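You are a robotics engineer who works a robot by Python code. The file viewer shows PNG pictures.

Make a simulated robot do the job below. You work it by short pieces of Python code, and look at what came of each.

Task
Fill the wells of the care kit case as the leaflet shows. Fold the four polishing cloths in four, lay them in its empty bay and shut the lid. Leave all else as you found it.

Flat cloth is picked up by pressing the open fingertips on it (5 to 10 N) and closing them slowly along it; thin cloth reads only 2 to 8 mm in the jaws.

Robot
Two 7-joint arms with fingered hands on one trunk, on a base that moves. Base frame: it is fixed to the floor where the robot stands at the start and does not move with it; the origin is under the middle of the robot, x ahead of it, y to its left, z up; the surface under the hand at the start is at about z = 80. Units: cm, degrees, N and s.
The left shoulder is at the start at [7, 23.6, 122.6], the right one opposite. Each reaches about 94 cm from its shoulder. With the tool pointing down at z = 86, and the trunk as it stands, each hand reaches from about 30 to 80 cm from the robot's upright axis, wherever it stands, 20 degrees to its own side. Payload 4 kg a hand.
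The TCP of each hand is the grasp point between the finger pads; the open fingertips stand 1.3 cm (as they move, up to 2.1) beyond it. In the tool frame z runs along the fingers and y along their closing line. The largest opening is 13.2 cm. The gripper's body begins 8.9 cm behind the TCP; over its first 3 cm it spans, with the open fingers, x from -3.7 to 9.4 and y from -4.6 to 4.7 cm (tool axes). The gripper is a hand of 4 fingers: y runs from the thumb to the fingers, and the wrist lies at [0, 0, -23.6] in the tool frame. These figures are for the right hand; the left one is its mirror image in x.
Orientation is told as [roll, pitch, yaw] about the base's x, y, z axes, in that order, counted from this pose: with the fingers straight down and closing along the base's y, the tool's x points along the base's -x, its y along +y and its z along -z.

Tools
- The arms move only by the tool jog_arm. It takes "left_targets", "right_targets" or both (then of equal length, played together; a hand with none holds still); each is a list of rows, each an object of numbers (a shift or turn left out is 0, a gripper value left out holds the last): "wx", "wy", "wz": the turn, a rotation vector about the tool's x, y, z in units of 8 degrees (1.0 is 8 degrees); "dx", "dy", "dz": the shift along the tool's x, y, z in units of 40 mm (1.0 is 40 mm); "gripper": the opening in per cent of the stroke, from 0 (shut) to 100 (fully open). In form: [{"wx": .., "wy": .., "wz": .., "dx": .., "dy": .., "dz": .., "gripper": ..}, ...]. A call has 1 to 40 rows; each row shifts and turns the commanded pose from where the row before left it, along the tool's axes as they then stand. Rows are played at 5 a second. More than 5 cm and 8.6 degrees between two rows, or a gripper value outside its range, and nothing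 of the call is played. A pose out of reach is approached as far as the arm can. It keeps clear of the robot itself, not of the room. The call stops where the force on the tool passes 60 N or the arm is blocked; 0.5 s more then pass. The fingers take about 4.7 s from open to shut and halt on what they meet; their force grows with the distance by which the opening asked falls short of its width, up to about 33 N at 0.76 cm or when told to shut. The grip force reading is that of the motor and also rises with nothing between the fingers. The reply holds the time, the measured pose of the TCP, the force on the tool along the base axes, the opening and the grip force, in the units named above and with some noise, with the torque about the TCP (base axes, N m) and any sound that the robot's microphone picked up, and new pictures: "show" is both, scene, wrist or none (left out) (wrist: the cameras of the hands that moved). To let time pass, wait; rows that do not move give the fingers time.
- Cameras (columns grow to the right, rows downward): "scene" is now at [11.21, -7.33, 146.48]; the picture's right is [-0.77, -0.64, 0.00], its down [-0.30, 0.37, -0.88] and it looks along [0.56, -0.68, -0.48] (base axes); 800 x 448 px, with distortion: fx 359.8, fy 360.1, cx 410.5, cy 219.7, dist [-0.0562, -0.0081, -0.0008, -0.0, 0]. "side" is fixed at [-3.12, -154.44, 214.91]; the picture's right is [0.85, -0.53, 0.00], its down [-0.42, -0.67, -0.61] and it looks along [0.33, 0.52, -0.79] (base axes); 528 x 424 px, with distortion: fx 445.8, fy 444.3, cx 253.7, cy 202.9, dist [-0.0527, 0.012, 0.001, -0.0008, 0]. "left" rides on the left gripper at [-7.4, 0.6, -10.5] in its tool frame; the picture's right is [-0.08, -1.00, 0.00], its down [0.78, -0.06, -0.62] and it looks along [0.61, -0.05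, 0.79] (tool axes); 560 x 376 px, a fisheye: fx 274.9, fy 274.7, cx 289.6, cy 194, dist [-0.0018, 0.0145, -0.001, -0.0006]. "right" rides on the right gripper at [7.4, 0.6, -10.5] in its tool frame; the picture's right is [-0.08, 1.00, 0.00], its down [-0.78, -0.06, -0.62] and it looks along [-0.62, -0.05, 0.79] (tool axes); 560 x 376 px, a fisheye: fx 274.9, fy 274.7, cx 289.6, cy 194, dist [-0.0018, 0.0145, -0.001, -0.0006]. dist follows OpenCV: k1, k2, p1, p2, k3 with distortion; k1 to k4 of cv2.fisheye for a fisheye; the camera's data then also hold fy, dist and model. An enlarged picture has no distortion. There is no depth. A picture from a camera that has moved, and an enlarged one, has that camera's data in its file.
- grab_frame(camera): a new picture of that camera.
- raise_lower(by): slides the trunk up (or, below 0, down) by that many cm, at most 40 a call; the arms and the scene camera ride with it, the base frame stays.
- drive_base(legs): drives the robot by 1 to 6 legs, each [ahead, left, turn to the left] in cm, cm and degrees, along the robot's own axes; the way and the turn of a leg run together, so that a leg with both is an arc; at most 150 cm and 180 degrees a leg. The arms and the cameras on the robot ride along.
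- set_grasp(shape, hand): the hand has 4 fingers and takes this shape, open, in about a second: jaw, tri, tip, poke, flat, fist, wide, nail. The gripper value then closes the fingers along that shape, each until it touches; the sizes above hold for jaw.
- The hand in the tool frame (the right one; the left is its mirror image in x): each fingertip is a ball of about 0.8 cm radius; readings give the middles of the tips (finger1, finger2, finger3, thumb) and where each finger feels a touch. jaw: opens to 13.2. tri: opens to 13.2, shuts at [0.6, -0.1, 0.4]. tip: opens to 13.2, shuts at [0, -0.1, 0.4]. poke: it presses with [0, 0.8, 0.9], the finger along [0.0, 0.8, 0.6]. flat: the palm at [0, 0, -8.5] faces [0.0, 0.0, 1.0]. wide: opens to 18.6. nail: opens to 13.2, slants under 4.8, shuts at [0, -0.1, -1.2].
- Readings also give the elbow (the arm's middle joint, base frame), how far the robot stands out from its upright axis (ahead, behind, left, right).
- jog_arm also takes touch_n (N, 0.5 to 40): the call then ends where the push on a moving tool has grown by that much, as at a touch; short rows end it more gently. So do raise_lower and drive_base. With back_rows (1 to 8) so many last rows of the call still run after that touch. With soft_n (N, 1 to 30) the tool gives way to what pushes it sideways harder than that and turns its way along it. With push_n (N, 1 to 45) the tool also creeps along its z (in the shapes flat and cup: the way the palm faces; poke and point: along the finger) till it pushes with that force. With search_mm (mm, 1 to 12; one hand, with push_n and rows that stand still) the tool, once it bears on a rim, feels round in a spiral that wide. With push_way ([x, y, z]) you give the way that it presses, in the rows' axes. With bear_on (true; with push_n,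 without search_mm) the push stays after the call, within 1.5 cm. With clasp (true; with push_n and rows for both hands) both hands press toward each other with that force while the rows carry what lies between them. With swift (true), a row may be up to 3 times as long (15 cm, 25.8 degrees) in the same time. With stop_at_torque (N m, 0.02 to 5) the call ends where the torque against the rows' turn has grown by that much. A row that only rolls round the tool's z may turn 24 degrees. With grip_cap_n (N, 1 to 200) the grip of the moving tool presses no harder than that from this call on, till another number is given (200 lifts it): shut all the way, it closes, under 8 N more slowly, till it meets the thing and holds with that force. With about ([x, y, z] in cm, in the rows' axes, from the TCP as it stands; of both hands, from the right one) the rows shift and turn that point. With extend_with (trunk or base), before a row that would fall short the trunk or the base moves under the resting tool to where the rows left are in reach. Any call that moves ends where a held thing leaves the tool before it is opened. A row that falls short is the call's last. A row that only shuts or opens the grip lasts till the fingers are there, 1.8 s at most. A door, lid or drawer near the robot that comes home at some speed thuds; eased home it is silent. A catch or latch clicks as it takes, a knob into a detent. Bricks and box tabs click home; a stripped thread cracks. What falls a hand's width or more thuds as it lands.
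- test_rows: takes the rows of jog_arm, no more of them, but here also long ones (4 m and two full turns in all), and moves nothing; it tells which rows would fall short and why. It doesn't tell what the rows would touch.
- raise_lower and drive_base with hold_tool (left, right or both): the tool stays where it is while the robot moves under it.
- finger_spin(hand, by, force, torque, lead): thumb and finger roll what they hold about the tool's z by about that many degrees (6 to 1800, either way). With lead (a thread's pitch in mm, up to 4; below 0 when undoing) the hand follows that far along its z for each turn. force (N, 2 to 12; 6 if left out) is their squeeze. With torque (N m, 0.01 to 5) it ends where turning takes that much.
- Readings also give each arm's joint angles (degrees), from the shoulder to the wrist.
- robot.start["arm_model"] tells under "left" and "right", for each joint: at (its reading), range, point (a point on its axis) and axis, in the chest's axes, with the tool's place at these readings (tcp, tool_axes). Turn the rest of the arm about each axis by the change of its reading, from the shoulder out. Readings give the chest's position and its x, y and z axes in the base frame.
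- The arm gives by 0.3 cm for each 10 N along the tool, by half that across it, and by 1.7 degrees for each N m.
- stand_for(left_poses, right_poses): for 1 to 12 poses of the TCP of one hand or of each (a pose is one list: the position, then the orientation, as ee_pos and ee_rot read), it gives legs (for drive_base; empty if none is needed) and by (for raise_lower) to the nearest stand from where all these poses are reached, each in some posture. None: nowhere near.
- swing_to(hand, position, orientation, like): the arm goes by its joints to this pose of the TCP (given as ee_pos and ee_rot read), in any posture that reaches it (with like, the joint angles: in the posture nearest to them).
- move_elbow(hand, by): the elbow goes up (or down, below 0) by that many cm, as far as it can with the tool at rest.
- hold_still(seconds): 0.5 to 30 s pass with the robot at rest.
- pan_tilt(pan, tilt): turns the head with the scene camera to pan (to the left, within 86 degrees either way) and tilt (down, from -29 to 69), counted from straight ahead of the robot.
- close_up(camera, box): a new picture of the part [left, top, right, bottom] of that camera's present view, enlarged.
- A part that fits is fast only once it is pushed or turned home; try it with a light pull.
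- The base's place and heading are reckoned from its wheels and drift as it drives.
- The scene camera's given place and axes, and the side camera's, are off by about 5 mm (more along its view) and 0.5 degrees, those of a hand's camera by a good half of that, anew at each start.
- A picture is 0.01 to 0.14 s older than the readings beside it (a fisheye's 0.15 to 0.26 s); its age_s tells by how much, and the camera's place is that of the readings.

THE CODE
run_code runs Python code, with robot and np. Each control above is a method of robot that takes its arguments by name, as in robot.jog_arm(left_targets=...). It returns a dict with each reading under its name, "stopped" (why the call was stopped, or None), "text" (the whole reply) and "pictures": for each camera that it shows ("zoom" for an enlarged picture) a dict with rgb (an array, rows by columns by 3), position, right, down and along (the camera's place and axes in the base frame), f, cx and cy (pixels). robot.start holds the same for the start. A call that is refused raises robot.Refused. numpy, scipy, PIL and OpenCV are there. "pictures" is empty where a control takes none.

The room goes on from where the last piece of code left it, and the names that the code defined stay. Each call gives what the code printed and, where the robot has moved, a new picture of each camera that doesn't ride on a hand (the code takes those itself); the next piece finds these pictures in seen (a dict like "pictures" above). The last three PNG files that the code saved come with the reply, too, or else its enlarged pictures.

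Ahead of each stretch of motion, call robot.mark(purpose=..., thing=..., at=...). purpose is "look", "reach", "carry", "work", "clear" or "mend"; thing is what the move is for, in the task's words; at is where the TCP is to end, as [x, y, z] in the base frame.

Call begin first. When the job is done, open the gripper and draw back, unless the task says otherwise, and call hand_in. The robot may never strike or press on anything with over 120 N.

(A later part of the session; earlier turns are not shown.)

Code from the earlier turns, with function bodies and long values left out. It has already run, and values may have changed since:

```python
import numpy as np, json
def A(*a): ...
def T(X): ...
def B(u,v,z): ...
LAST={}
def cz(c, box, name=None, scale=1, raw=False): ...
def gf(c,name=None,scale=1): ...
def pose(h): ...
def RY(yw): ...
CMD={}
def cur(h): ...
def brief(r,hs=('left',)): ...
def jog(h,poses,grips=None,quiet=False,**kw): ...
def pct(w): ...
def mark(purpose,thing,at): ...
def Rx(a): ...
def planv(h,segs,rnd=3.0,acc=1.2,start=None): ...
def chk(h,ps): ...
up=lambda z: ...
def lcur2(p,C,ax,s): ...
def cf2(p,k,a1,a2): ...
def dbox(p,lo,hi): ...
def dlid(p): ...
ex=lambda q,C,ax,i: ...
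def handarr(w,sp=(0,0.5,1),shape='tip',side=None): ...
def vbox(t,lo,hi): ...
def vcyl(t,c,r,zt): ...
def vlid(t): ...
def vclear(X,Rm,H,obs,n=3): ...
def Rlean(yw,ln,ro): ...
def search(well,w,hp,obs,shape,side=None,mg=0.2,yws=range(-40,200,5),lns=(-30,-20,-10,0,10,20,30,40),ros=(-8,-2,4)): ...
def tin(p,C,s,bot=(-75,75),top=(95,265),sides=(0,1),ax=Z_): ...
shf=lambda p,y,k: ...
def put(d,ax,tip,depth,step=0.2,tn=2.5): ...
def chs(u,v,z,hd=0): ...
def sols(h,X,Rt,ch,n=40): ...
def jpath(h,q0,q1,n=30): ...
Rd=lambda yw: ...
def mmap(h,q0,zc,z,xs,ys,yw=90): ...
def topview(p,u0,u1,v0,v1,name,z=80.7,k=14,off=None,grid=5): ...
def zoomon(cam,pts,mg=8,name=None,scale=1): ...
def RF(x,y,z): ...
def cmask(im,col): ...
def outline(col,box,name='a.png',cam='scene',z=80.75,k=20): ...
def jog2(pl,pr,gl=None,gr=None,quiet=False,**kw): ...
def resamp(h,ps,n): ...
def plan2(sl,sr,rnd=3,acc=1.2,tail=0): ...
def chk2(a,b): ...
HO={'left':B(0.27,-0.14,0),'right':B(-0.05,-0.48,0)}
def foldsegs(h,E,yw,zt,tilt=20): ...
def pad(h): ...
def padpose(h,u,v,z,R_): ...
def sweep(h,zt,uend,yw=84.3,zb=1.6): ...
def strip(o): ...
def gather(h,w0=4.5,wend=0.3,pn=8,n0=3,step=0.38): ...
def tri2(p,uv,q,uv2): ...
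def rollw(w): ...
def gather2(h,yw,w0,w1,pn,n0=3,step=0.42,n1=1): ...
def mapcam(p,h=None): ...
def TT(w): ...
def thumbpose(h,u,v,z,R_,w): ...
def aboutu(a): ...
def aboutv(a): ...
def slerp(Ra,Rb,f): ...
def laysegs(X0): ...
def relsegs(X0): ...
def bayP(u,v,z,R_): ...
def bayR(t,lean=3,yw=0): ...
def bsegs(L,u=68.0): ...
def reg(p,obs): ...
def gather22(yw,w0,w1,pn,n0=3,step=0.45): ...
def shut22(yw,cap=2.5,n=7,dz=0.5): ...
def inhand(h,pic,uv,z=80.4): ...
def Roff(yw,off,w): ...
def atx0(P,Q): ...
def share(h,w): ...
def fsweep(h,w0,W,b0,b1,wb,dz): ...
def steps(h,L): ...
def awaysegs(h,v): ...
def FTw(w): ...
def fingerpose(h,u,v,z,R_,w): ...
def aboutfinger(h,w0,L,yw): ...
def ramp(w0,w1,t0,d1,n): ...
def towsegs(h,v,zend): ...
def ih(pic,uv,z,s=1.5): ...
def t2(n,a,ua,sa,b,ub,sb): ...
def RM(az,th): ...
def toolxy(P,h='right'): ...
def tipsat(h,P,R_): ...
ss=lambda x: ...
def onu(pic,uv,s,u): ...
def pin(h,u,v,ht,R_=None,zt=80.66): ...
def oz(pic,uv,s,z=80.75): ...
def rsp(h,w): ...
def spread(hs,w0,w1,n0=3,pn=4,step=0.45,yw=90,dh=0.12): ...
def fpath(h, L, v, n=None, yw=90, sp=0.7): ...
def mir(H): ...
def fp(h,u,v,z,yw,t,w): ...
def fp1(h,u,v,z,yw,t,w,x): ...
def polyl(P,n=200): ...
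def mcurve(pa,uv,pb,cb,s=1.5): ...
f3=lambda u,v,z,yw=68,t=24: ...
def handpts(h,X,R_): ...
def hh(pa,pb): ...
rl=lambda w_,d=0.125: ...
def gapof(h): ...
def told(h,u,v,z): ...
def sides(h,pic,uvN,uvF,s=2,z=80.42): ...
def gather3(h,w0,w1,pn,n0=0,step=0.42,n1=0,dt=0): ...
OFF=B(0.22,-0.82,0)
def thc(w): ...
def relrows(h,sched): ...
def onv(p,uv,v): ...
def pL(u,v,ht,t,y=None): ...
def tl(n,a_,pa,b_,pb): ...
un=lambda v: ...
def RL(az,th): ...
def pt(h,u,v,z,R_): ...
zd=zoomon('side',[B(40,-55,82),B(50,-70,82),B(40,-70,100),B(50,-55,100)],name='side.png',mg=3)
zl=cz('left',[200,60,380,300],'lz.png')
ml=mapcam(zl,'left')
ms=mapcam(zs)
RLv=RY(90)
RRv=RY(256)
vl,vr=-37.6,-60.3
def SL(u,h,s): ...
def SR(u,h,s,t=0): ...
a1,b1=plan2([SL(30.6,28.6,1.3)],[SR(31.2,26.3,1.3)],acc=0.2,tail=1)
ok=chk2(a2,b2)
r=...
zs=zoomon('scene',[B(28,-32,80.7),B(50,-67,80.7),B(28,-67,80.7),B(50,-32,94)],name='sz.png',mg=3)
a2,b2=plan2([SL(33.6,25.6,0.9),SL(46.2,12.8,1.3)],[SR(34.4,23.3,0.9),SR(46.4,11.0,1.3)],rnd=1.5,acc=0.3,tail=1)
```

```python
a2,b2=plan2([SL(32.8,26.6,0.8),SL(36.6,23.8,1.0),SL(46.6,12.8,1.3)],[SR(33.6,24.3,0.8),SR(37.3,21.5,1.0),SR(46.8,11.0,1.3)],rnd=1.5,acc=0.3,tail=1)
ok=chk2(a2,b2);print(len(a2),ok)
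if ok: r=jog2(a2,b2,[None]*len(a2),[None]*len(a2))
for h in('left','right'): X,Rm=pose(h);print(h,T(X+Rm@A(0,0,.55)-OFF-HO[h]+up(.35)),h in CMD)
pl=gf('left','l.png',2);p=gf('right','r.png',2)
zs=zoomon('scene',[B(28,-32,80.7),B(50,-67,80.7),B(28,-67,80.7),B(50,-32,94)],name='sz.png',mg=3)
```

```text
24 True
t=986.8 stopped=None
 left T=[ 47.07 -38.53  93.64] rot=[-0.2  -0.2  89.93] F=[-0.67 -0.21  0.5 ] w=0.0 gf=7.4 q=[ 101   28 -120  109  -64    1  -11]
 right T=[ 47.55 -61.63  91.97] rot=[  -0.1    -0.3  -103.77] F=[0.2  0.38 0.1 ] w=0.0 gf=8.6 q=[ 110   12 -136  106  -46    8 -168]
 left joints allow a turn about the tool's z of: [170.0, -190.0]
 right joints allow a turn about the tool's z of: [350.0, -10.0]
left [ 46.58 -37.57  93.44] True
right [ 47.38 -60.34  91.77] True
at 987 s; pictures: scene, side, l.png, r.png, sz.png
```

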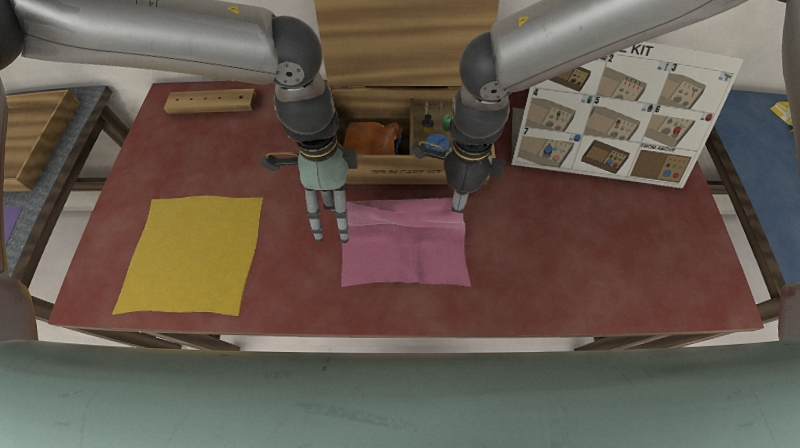

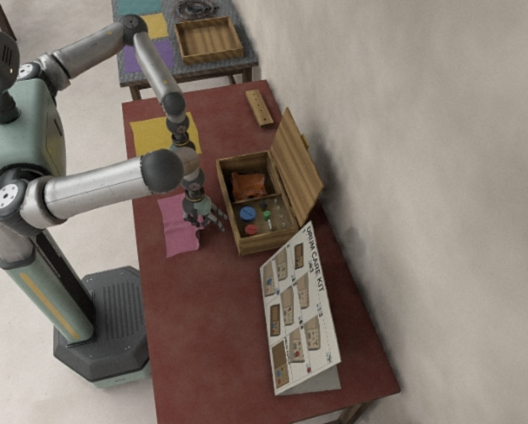

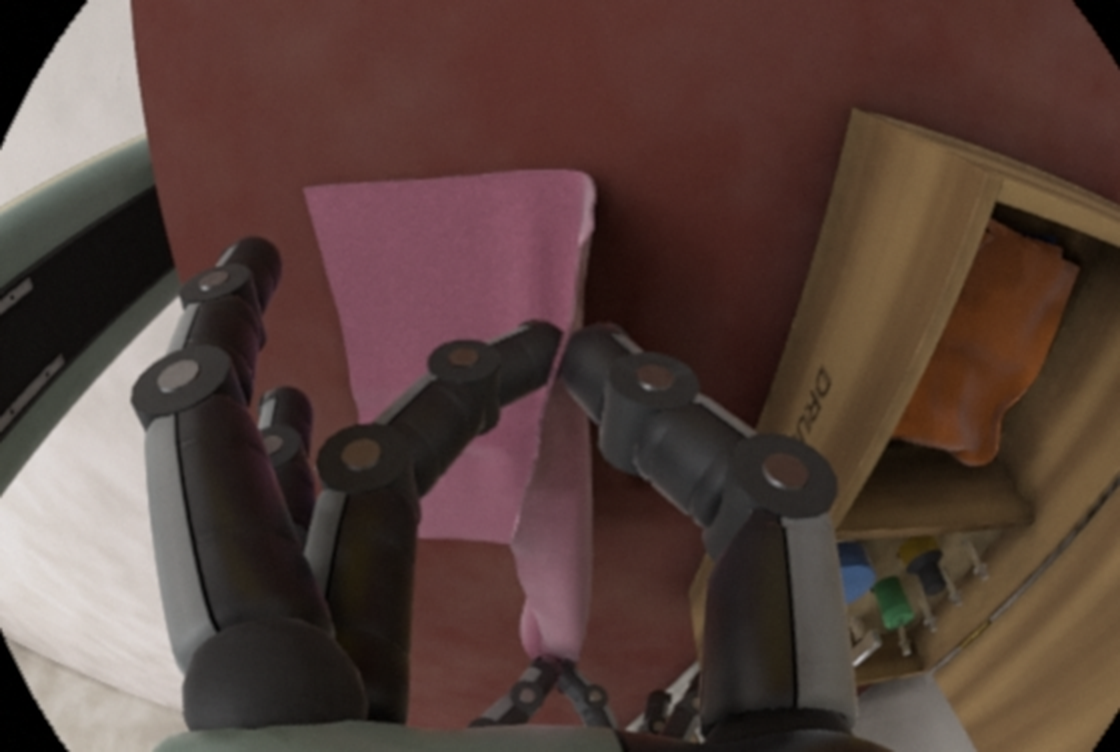

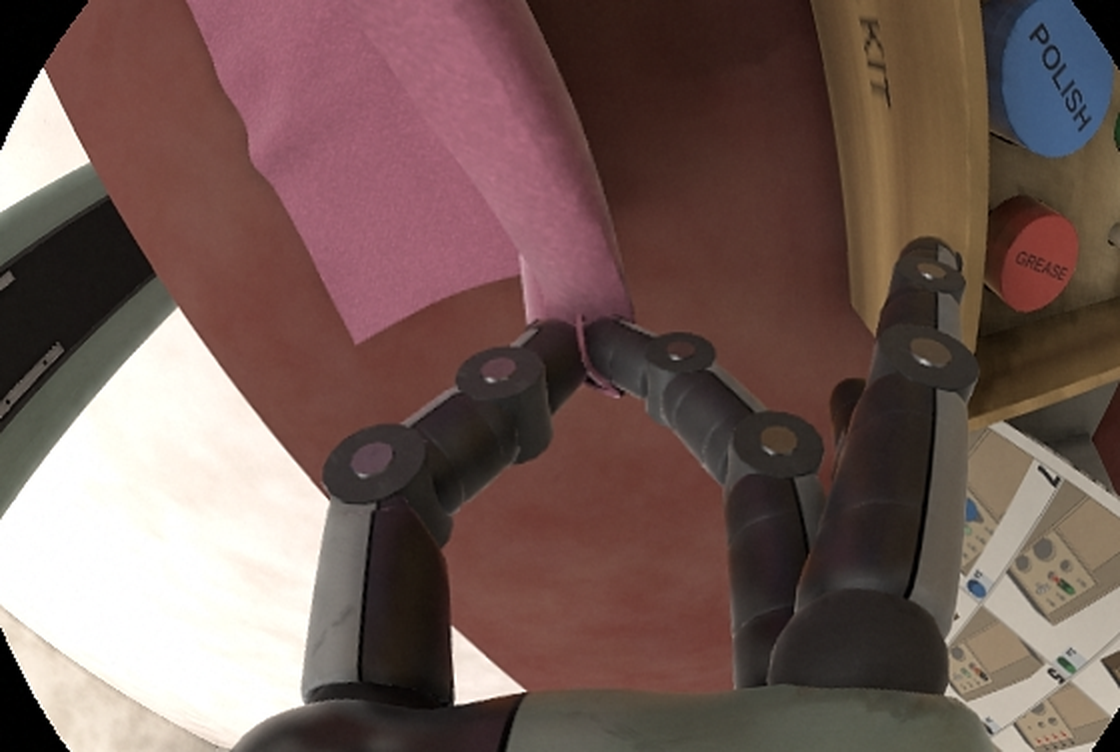

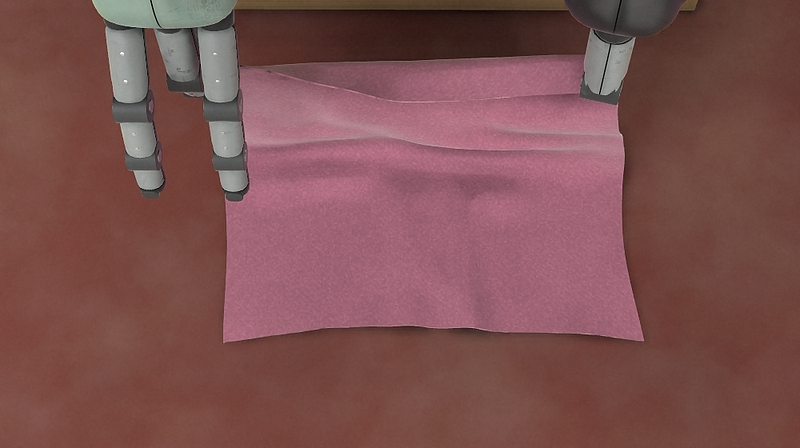

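```python
ms=mapcam(zs);cl=oz(ms,(223,342),1);cr=oz(ms,(645,341),1);print(cl,cr,oz(mapcam(pl,'left'),(304,188),2),oz(mapcam(p,'right'),(356,345),2),oz(ms,(420,326),1))
```

```text
[ 33.69 -37.23  80.75] [ 33.7  -63.67  80.75] [ 33.9  -37.42  80.75] [ 34.24 -63.17  80.75] [ 34.7  -49.57  80.75]
at 987 s; pictures: none, as the robot has not moved
```

```python
CMD.clear()
def SL(u,v,h,s,t=0): return (*pt('left',u,v,80.66+h,RLv@Rx(t)),s)
def SR(u,v,h,s,t=0): return (*pt('right',u,v,80.66+h,RRv@Rx(t)),s)
a3,b3=plan2([SL(43.3,-37.8,10.9,1.1),SL(38,-38.1,5.6,1.2),SL(35.4,-38.2,2.3,0.9)],[SR(43.7,-60.5,9.6,1.1,-3),SR(38.3,-60.9,5.0,1.2,-8),SR(35.7,-61.0,2.3,0.9,-10)],rnd=2,acc=0.35,tail=1)
ok=chk2(a3,b3);print(len(a3),ok)
mark('work','pink polishing cloth',a3[-1][0])
if ok: r=jog2(a3,b3,[None]*len(a3),[None]*len(a3))
pl=gf('left','l.png',2);p=gf('right','r.png',2)
zs=zoomon('scene',[B(28,-32,80.7),B(50,-67,80.7),B(28,-67,80.7),B(50,-32,84)],name='sz.png',mg=3)
```

```text
18 True
t=990.8 stopped=None
 left T=[ 35.85 -39.2   83.2 ] rot=[ 0.3   0.3  90.03] F=[-1.01  0.2   0.3 ] w=0.0 gf=8.1 q=[  87   28 -125  118  -58  -19   -4]
 right T=[ 35.77 -62.22  83.18] rot=[  10.1     0.4  -104.27] F=[0.   0.32 0.5 ] w=0.0 gf=9.7 q=[  92   11 -135  121  -54  -28 -152]
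 left joints allow a turn about the tool's z of: [170.0, -180.0]
 right joints allow a turn about the tool's z of: [330.0, -20.0]
at 991 s; pictures: scene, side, l.png, r.png, sz.png
```

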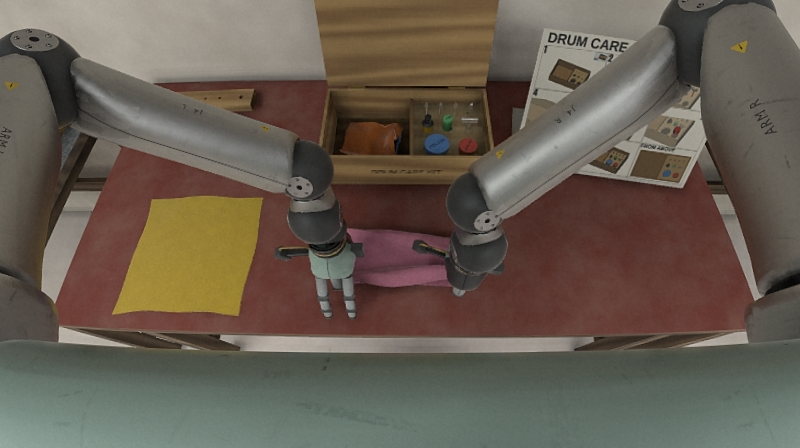

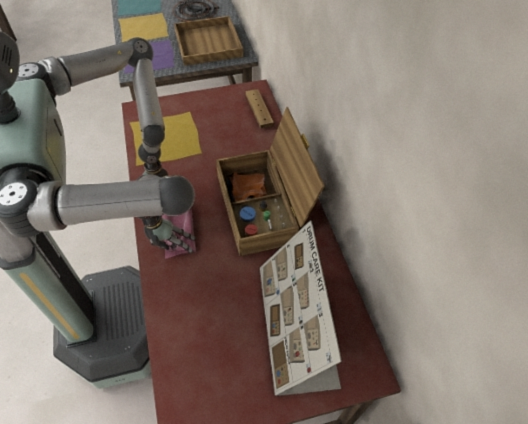

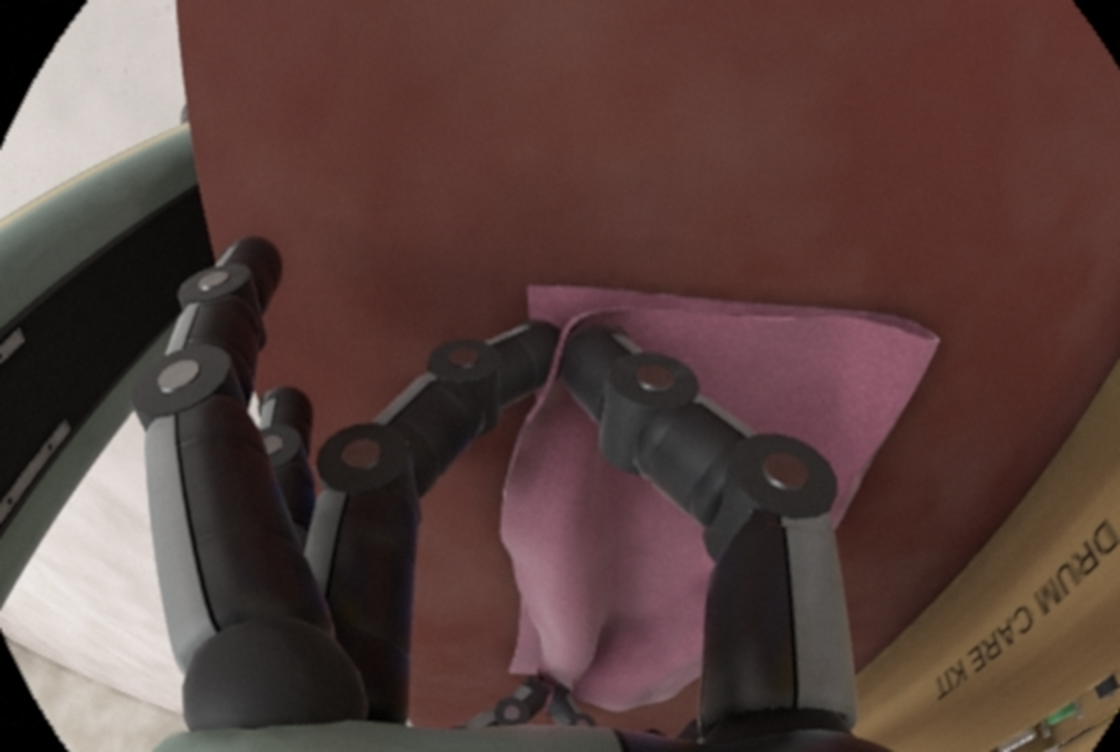

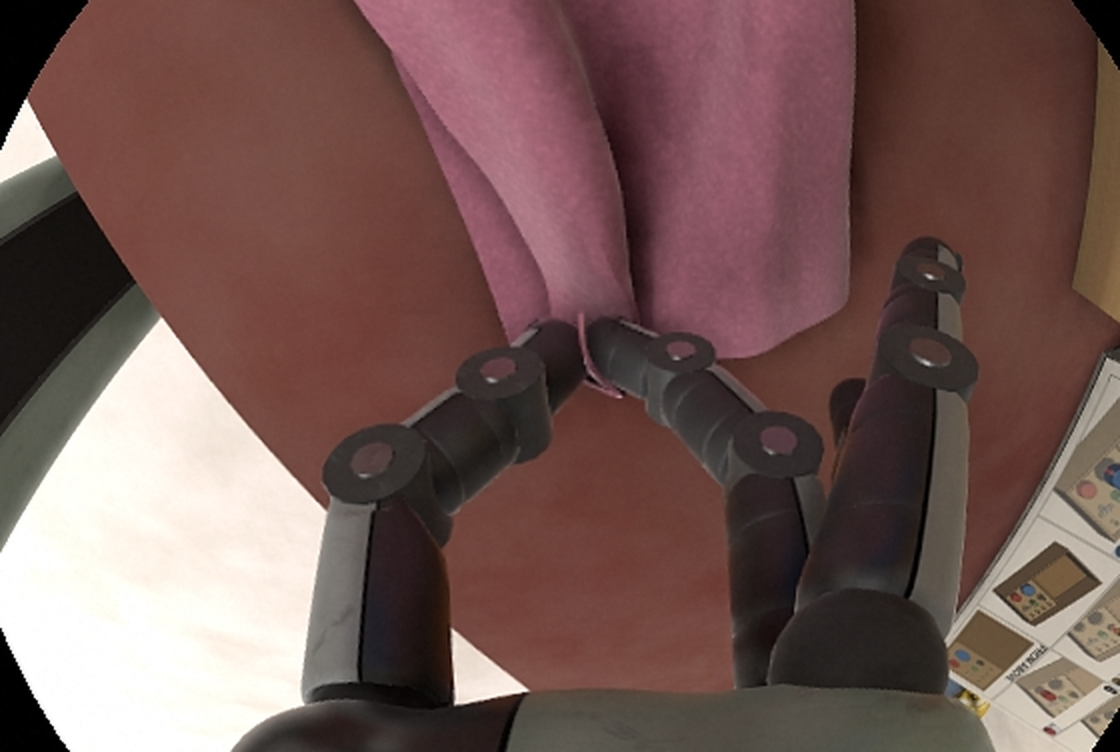

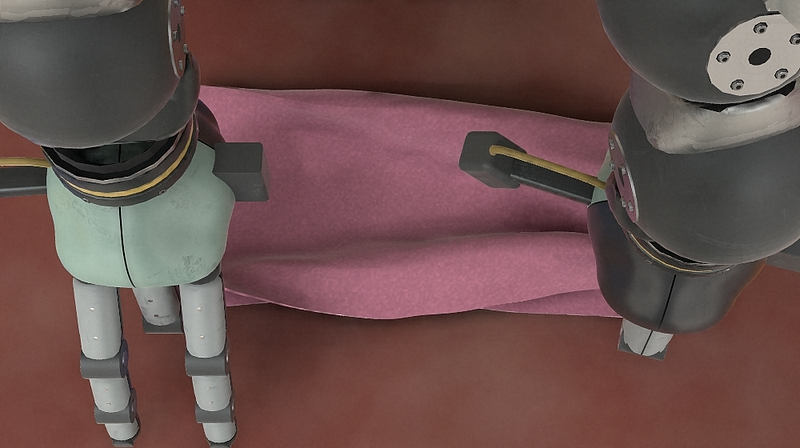

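```python
ms=mapcam(zs);ml=mapcam(pl,'left');mr=mapcam(p,'right')
for uv in((200,86),(350,90),(480,107),(610,125)): print(uv,oz(ms,uv,1,81.3),oz(ms,uv,1,82.3))
print('L fold',oz(ml,(940,338),2,81.2),'L bottom corner',oz(ml,(527,286),2),'R bottom corner',oz(ml,(509,671),2))
for uv in((850,300),(852,100),(760,356)): print(uv,oz(mr,uv,2,81.3),oz(mr,uv,2,82.3))
zd=zoomon('side',[B(31,-55,80.7),B(49,-67,80.7),B(31,-67,84),B(49,-55,84)],name='side.png',mg=2)
zl=cz('left',[240,290,380,376],'lz.png')
```

```text
(200, 86) [ 46.62 -37.48  81.3 ] [ 46.12 -37.67  82.3 ]
(350, 90) [ 46.36 -45.7   81.3 ] [ 45.86 -45.78  82.3 ]
(480, 107) [ 45.31 -52.8   81.3 ] [ 44.83 -52.78  82.3 ]
(610, 125) [ 44.21 -59.81  81.3 ] [ 43.75 -59.69  82.3 ]
L fold [ 47.12 -37.57  81.2 ] L bottom corner [ 34.18 -37.54  80.75] R bottom corner [ 33.33 -63.7   80.75]
(850, 300) [ 44.45 -63.99  81.3 ] [ 43.82 -63.16  82.3 ]
(852, 100) [ 45.21 -57.46  81.3 ] [ 44.52 -57.12  82.3 ]
(760, 356) [ 40.9  -64.75  81.3 ] [ 40.54 -63.85  82.3 ]
at 991 s; pictures: side.png, lz.png
```

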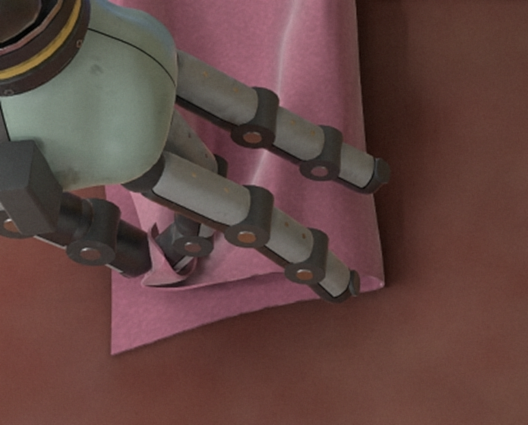

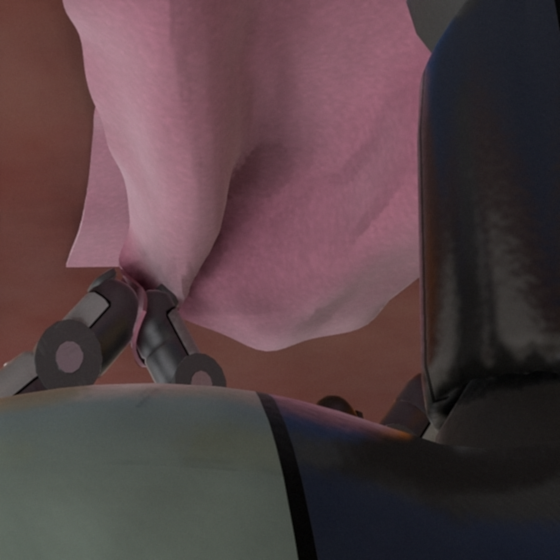

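```python
a4,b4=plan2([SL(40.2,-38.2,6.0,0.8)],[SR(45.6,-60.6,8.0,1.3,-3)],acc=0.4)
sa=a4[-1];sb=b4[-1]
a5=planv('left',[SL(35.5,-38.1,2.0,0.8)],acc=0.3,start=sa);b5=planv('right',[SR(41.5,-60.9,5.2,1.0,-7),SR(38.7,-60.9,2.2,0.9,-10)],rnd=1.5,acc=0.3,start=sb)
n5=max(len(a5),len(b5));f=(1-np.cos(np.linspace(0,np.pi,n5+1)[1:]))/2
a5=[(sa[0]+(a5[-1][0]-sa[0])*x,RLv) for x in f];b5+=[b5[-1]]*(n5-len(b5))
a=a4+[a4[-1]]+a5+[a5[-1]];b=b4+[b4[-1]]+b5+[b5[-1]]
ok=chk2(a,b);print(len(a),ok,max(np.linalg.norm(x[0]-y[0]) for x,y in zip(a,b)),np.linalg.norm(cur('left')[0]-cur('right')[0]))
mark('mend','pink polishing cloth',b[-1][0])
if ok: r=jog2(a,b,[None]*len(a),[None]*len(a))
pl=gf('left','l.png',2);p=gf('right','r.png',2)
zs=zoomon('scene',[B(28,-32,80.7),B(50,-67,80.7),B(28,-67,80.7),B(50,-32,84)],name='sz.png',mg=3)
```

```text
26 True 23.373304009007164 23.117170965822147
t=996.4 stopped=None
 left T=[ 35.9  -39.14  82.88] rot=[ 0.3   0.3  90.03] F=[-0.58 -0.5   0.5 ] w=0.0 gf=8.8 q=[  87   28 -126  118  -57  -19   -4]
 right T=[ 38.83 -62.1   83.  ] rot=[   9.9     0.4  -104.17] F=[-0.03  0.41  0.4 ] w=0.0 gf=9.1 q=[  93   12 -134  117  -52  -25 -157]
 left joints allow a turn about the tool's z of: [170.0, -180.0]
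 right joints allow a turn about the tool's z of: [340.0, -20.0]
at 996 s; pictures: scene, side, l.png, r.png, sz.png
```

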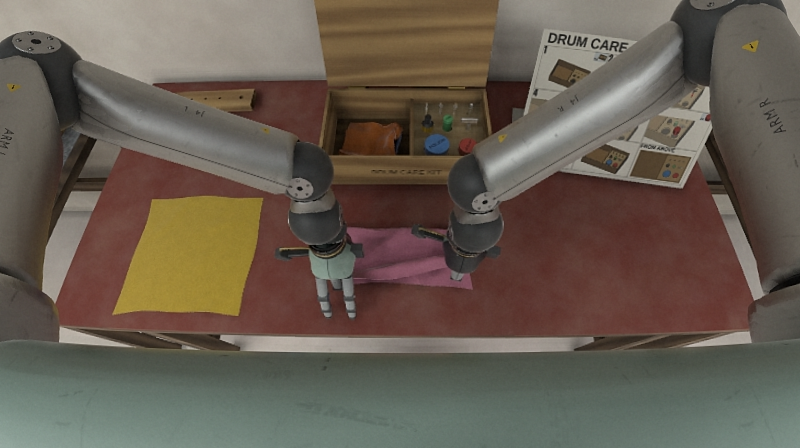

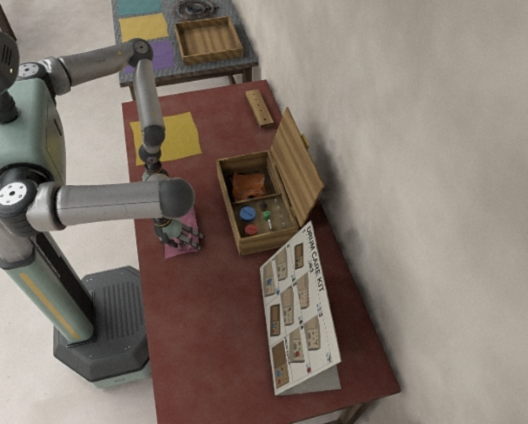

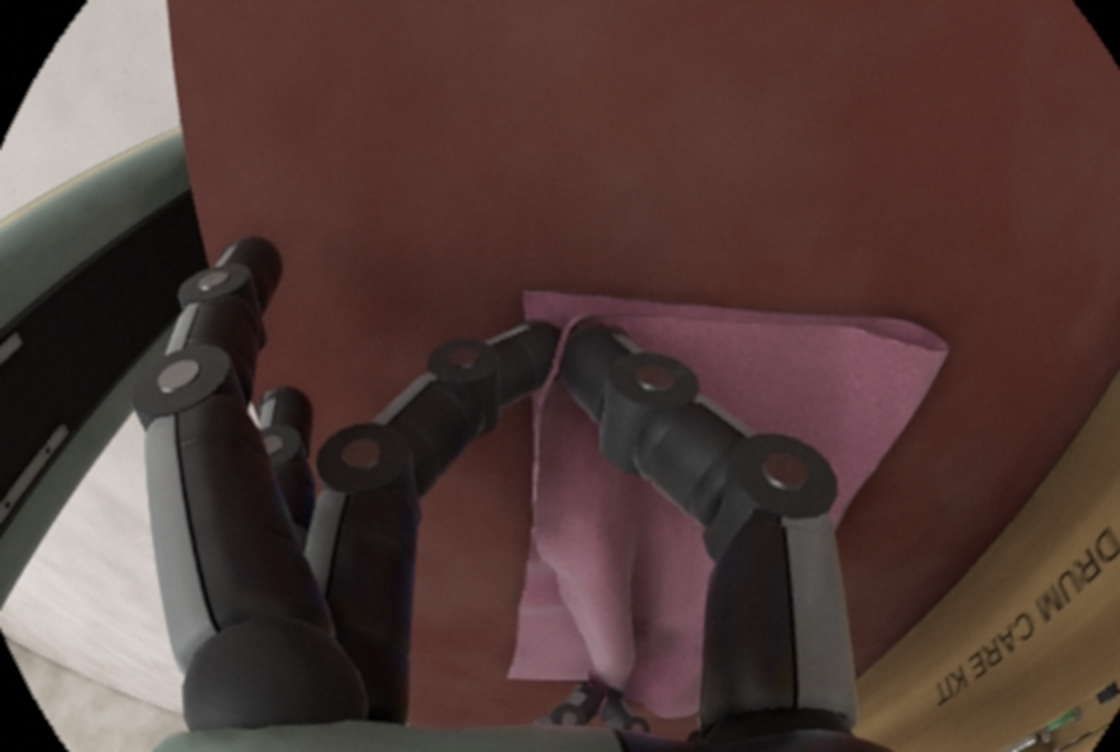

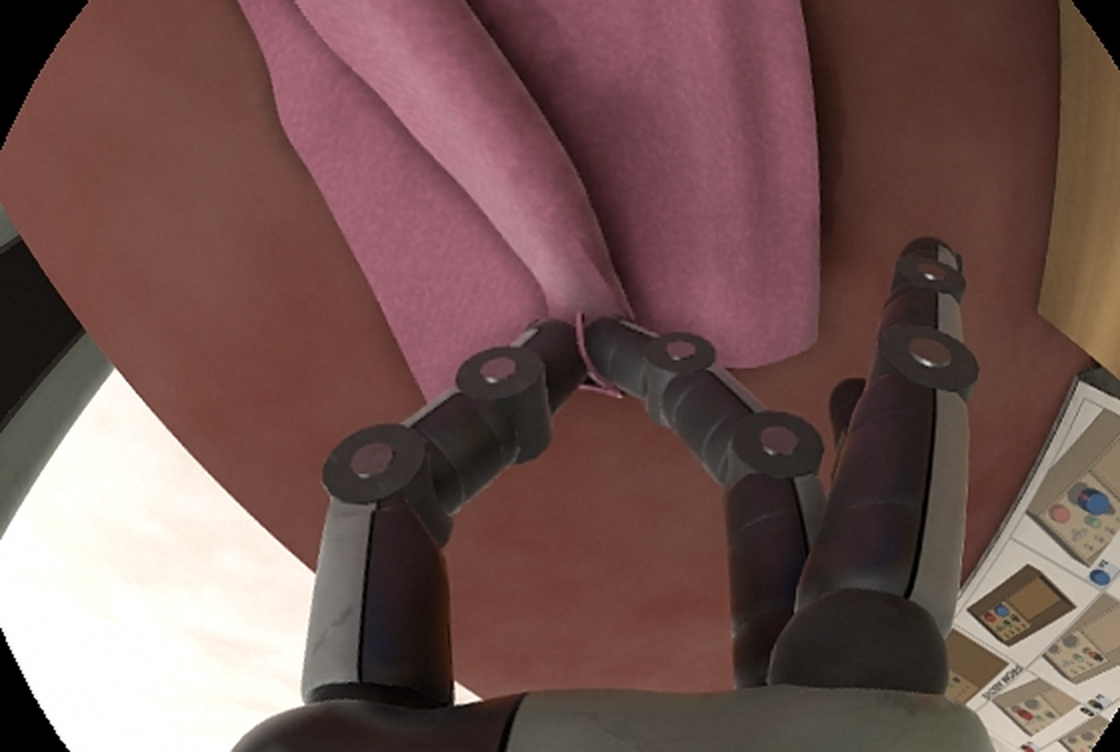

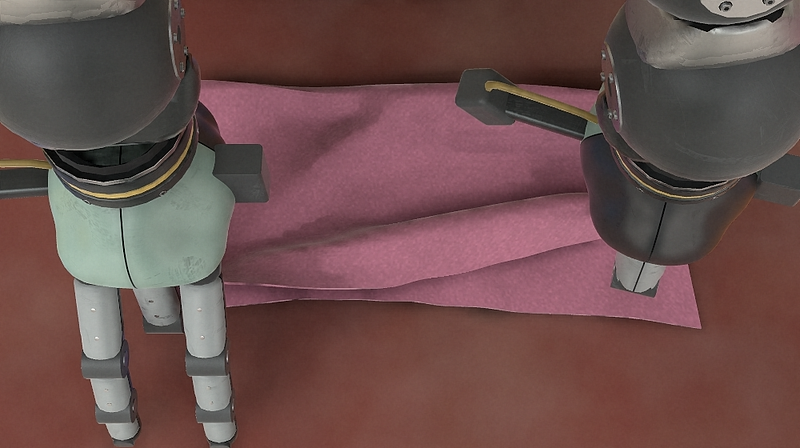

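```python
Xl,Rl=cur('left');Xr,Rr=cur('right')
W=(0.9,1.5,2.1,2.7,3.2,3.2,3.2,3.2,3.2,3.2,3.2)
dl=((0.3,-0.1),(0.8,-0.2),(1.3,-0.25),(1.8,-0.25),(2.2,-0.2),(2.5,0),(2.6,0.6),(2.5,1.6),(2.2,3),(1.8,4.2),(1.5,5))
dr=((0.4,-0.1),(1.1,-0.2),(1.9,-0.3),(2.8,-0.3),(3.7,-0.3),(4.5,-0.2),(5.1,0.3),(5.3,1.4),(5.0,2.9),(4.4,4.2),(4.0,5))
a=[(Xl+B(-d,0,z),Rl) for d,z in dl];b=[(Xr+B(-d,0,z),Rr) for d,z in dr]
ok=chk2(a,b);mark('clear','pink polishing cloth',b[-1][0])
if ok: r=jog2(a,b,[pct(w) for w in W],grip_cap_n=200)
pl=gf('left','l.png',2);p=gf('right','r.png',2)
zs=zoomon('scene',[B(28,-32,80.7),B(50,-67,80.7),B(28,-67,80.7),B(50,-32,84)],name='sz.png',mg=3)
```

```text
t=999.1 stopped=None
 left T=[ 34.45 -39.1   87.98] rot=[ 0.3   0.3  90.03] F=[-0.72  0.29  0.5 ] w=3.23 gf=0.0 q=[  93   29 -123  126  -62  -16    3]
 right T=[ 34.79 -62.12  88.01] rot=[   9.8     0.4  -104.17] F=[-0.1  -0.03  0.4 ] w=3.1 gf=0.0 q=[  98   12 -131  128  -58  -25 -146]
 left joints allow a turn about the tool's z of: [180.0, -170.0]
 right joints allow a turn about the tool's z of: [320.0, -30.0]
at 999 s; pictures: scene, side, l.png, r.png, sz.png
```

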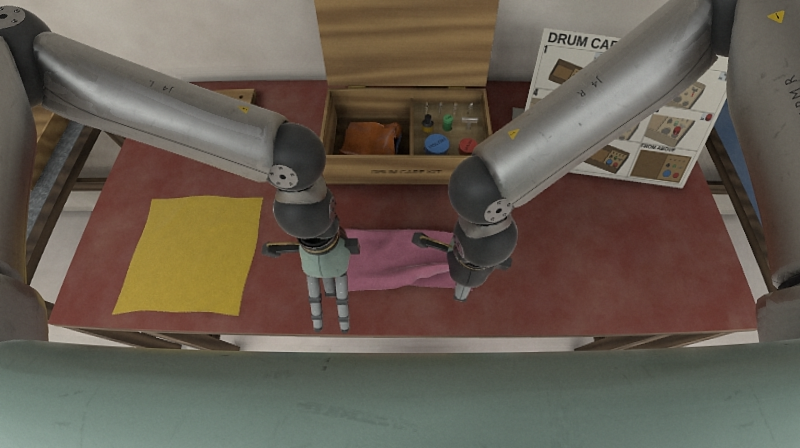

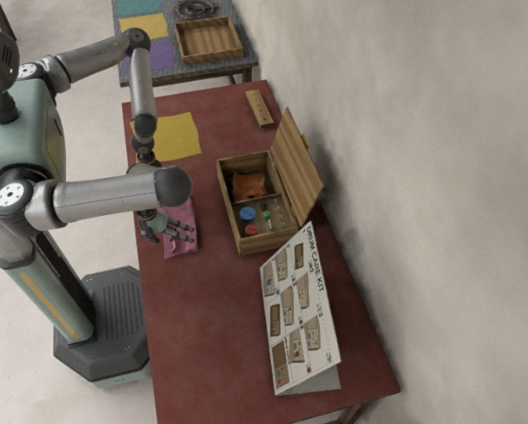

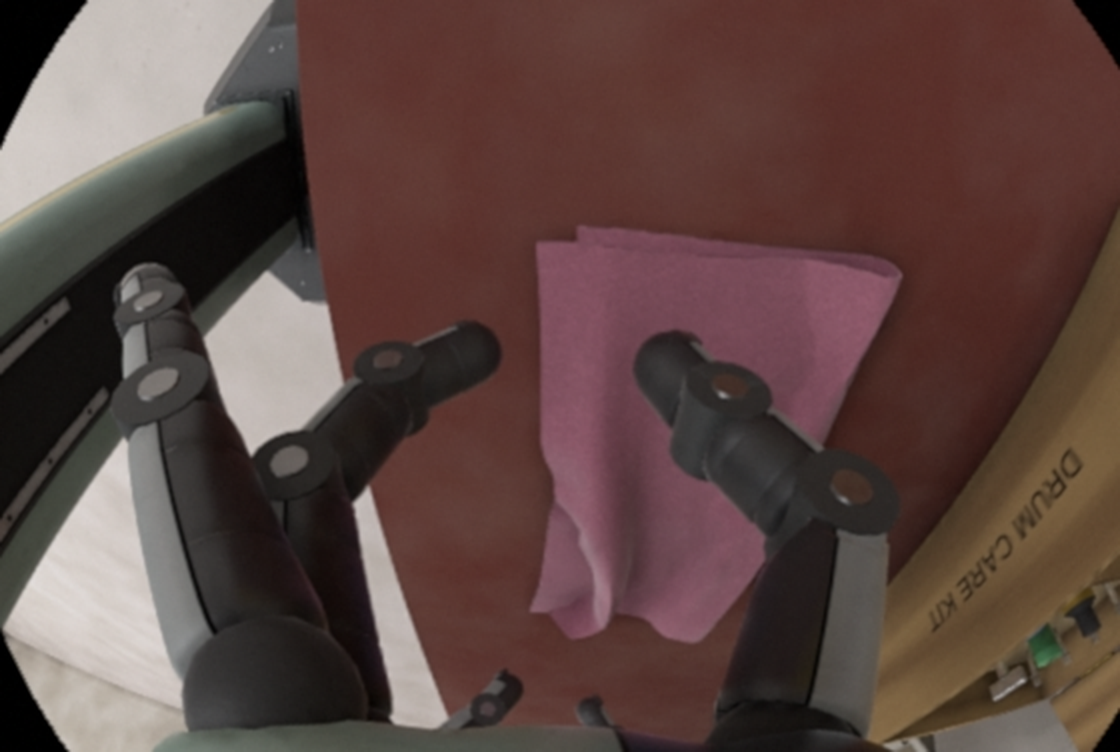

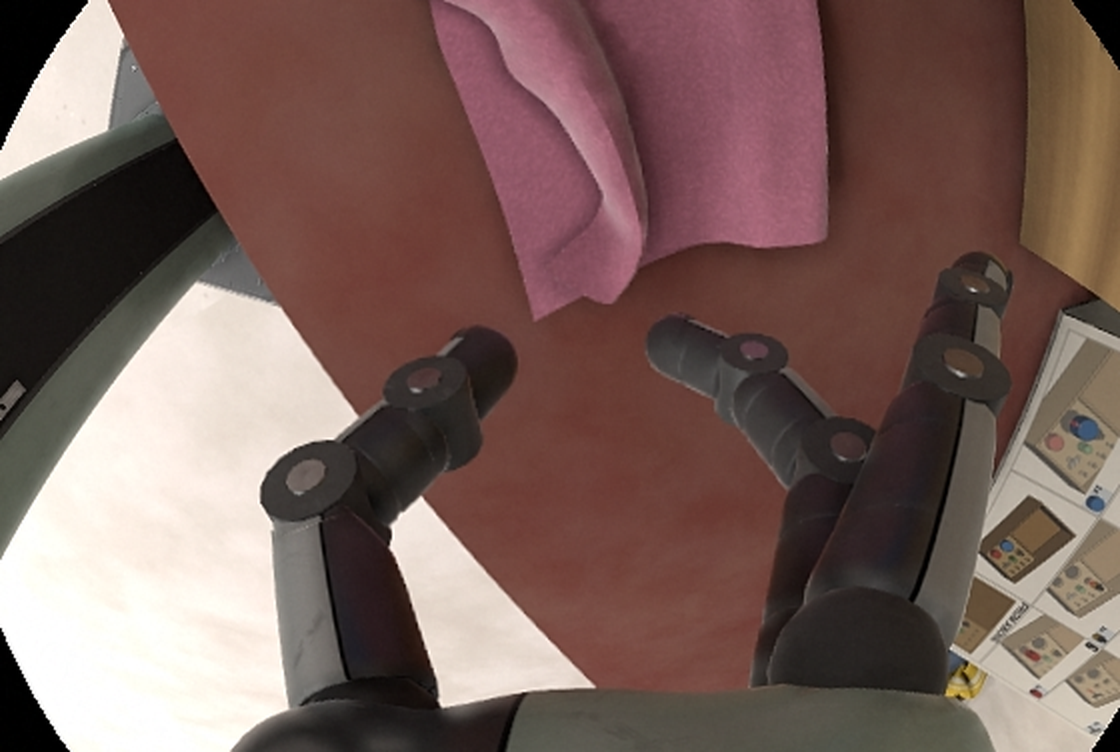

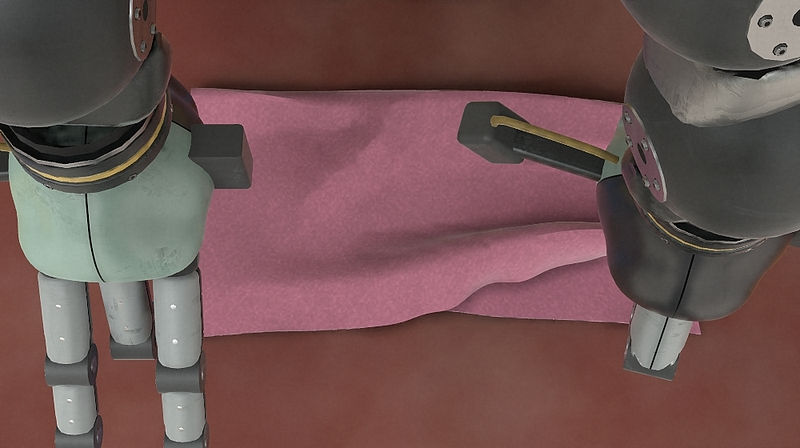

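```python
zr=cz('right',[215,30,375,190],'rz.png')
zd=zoomon('side',[B(31,-55,80.7),B(47,-67,80.7),B(31,-67,84),B(47,-55,84)],name='side.png',mg=1)
zl=cz('left',[250,250,360,335],'lz.png')
```

```text
at 999 s; pictures: rz.png, side.png, lz.png
```

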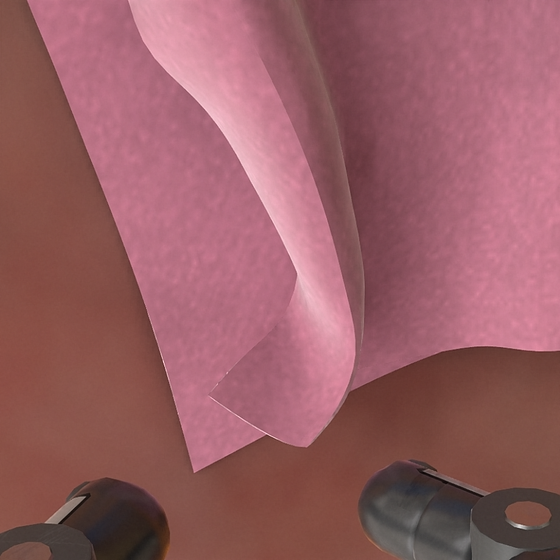

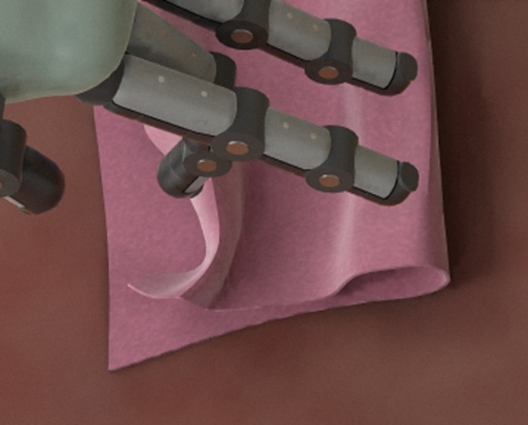

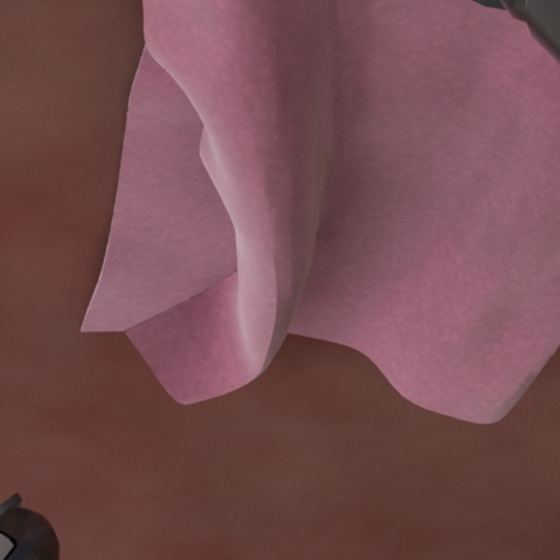

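```python
mr=mapcam(zr,'right');ml=mapcam(zl,'left');md=dict(zd)
t2('corner',mr,(210,396),1,ml,(125,330),1);t2('corner',md,(128,285),1,ml,(125,330),1)
t2('crest end',mr,(307,447),1,ml,(185,404),1);t2('crest end',md,(182,297),1,ml,(185,404),1)
t2('crest bend',mr,(355,365),1,ml,(268,368),1);t2('crest',mr,(325,210),1,ml,(272,235),1)
t2('edge low',mr,(297,275),1,ml,(238,270),1);t2('edge',mr,(150,55),1,ml,(200,152),1)
t2('bottom corner',mr,(192,472),1,ml,(80,331),1)
for uv in((215,308),(338,292),(365,270),(448,275)): print(uv,oz(md,uv,1,80.9),oz(md,uv,1,81.9))
```

```text
corner [ 34.46 -60.81  82.53] 0.25
corner [ 34.48 -61.83  82.  ] 0.25
crest end [ 36.04 -62.28  83.65] 0.18
crest end [ 36.28 -63.46  83.08] 0.34
crest bend [ 37.61 -61.11  83.21] 0.24
crest [ 38.22 -58.48  81.2 ] 0.49
edge low [ 37.19 -59.4   81.62] 0.23
edge [ 35.86 -54.61  81.54] 0.25
bottom corner [ 33.25 -63.04  81.43] 0.21
(215, 308) [ 37.2  -62.78  80.9 ] [ 37.25 -63.42  81.9 ]
(338, 292) [ 41.42 -63.19  80.9 ] [ 41.44 -63.82  81.9 ]
(365, 270) [ 42.47 -62.54  80.9 ] [ 42.48 -63.18  81.9 ]
(448, 275) [ 45.23 -63.45  80.9 ] [ 45.22 -64.08  81.9 ]
at 999 s; pictures: none, as the robot has not moved
```

```python
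RF_=RY(185);XG=tipsat('right',B(35.85,-61.45,82.55),RF_)
ps=planv('right',[(XG+up(3),RY(192),3.8),(XG,RF_,0.9)],rnd=1.5,acc=0.6);ok=chk('right',ps);print(len(ps),ok,min(hh(cur('left'),x)[0] for x in ps))
mark('mend','pink polishing cloth',XG)
if ok: r=jog('right',ps+[ps[-1]],[pct(2.7)]*(len(ps)+1));print(LAST['right_fingertips'])
zr=cz('right',[205,100,375,270],'rz.png')
zl=cz('left',[250,250,360,335],'lz.png')
```

```text
19 True 8.2
t=1003.5 stopped=None
 right T=[ 36.06 -62.65  82.61] rot=[ -0.1    0.5  184.73] F=[-0.03  0.1   0.3 ] w=2.62 gf=0.2 q=[  87   21 -126  116  -56  -18  -95]
 right joints allow a turn about the tool's z of: [270.0, -80.0]
[[2.29, 10.09, -1.06], [-0.01, 2.1, 0.49], [-2.35, 10.19, -1.22], [0.02, -2.29, 0.41]]
at 1004 s; pictures: scene, side, rz.png, lz.png
```

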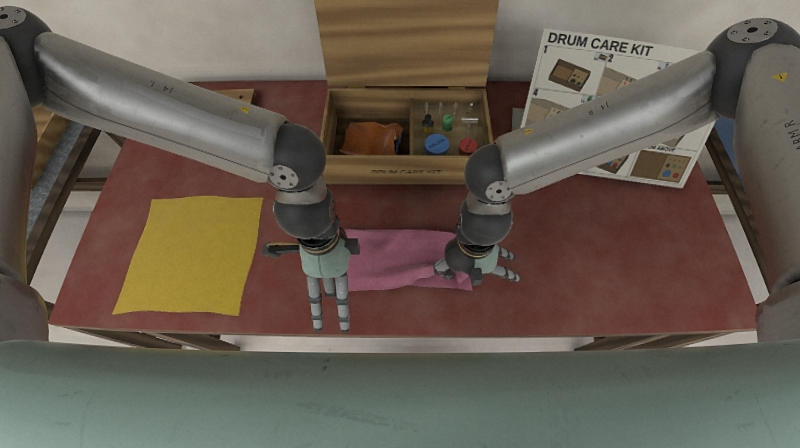

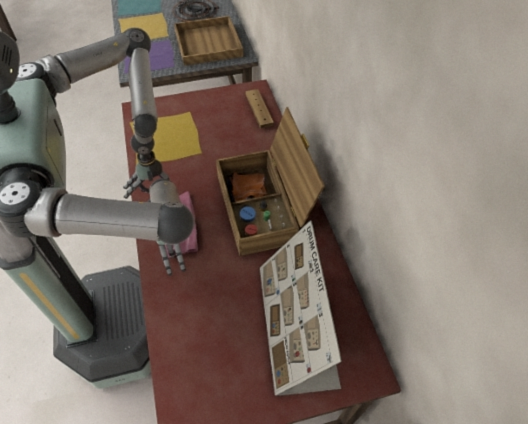

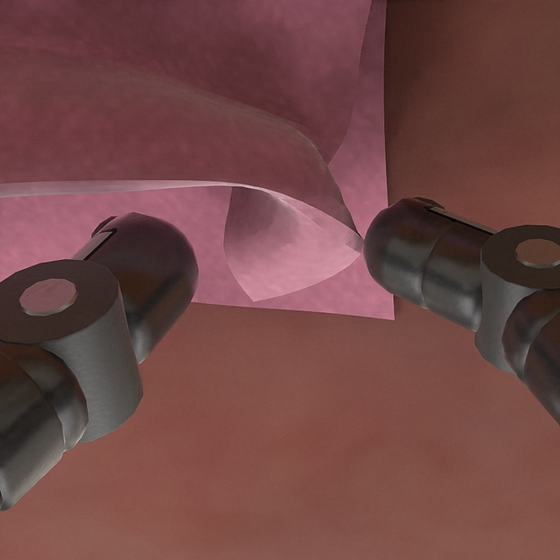

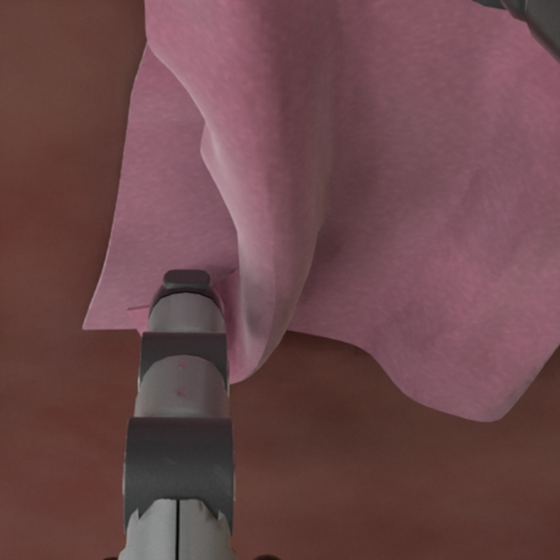

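```python
X,Rm=cur('right')
r=jog('right',[(X-up(0.25),Rm)]*7,[0]*7,grip_cap_n=6);print(gapof('right'),LAST['right_fingertips'])
zr=cz('right',[205,100,375,270],'rz.png')
zl=cz('left',[250,250,360,335],'lz.png')
```

```text
t=1005.4 stopped=None
 right T=[ 36.03 -62.64  82.38] rot=[ -0.1    0.4  184.73] F=[-0.16  0.16  0.4 ] w=0.0 gf=6.6 q=[  87   21 -126  115  -56  -18  -95]
 right joints allow a turn about the tool's z of: [270.0, -80.0]
-0.11 [[2.29, 10.09, -1.06], [0.07, 0.54, 0.68], [-2.31, 10.16, -1.14], [0.04, -0.94, 0.5]]
at 1006 s; pictures: scene, side, rz.png, lz.png
```

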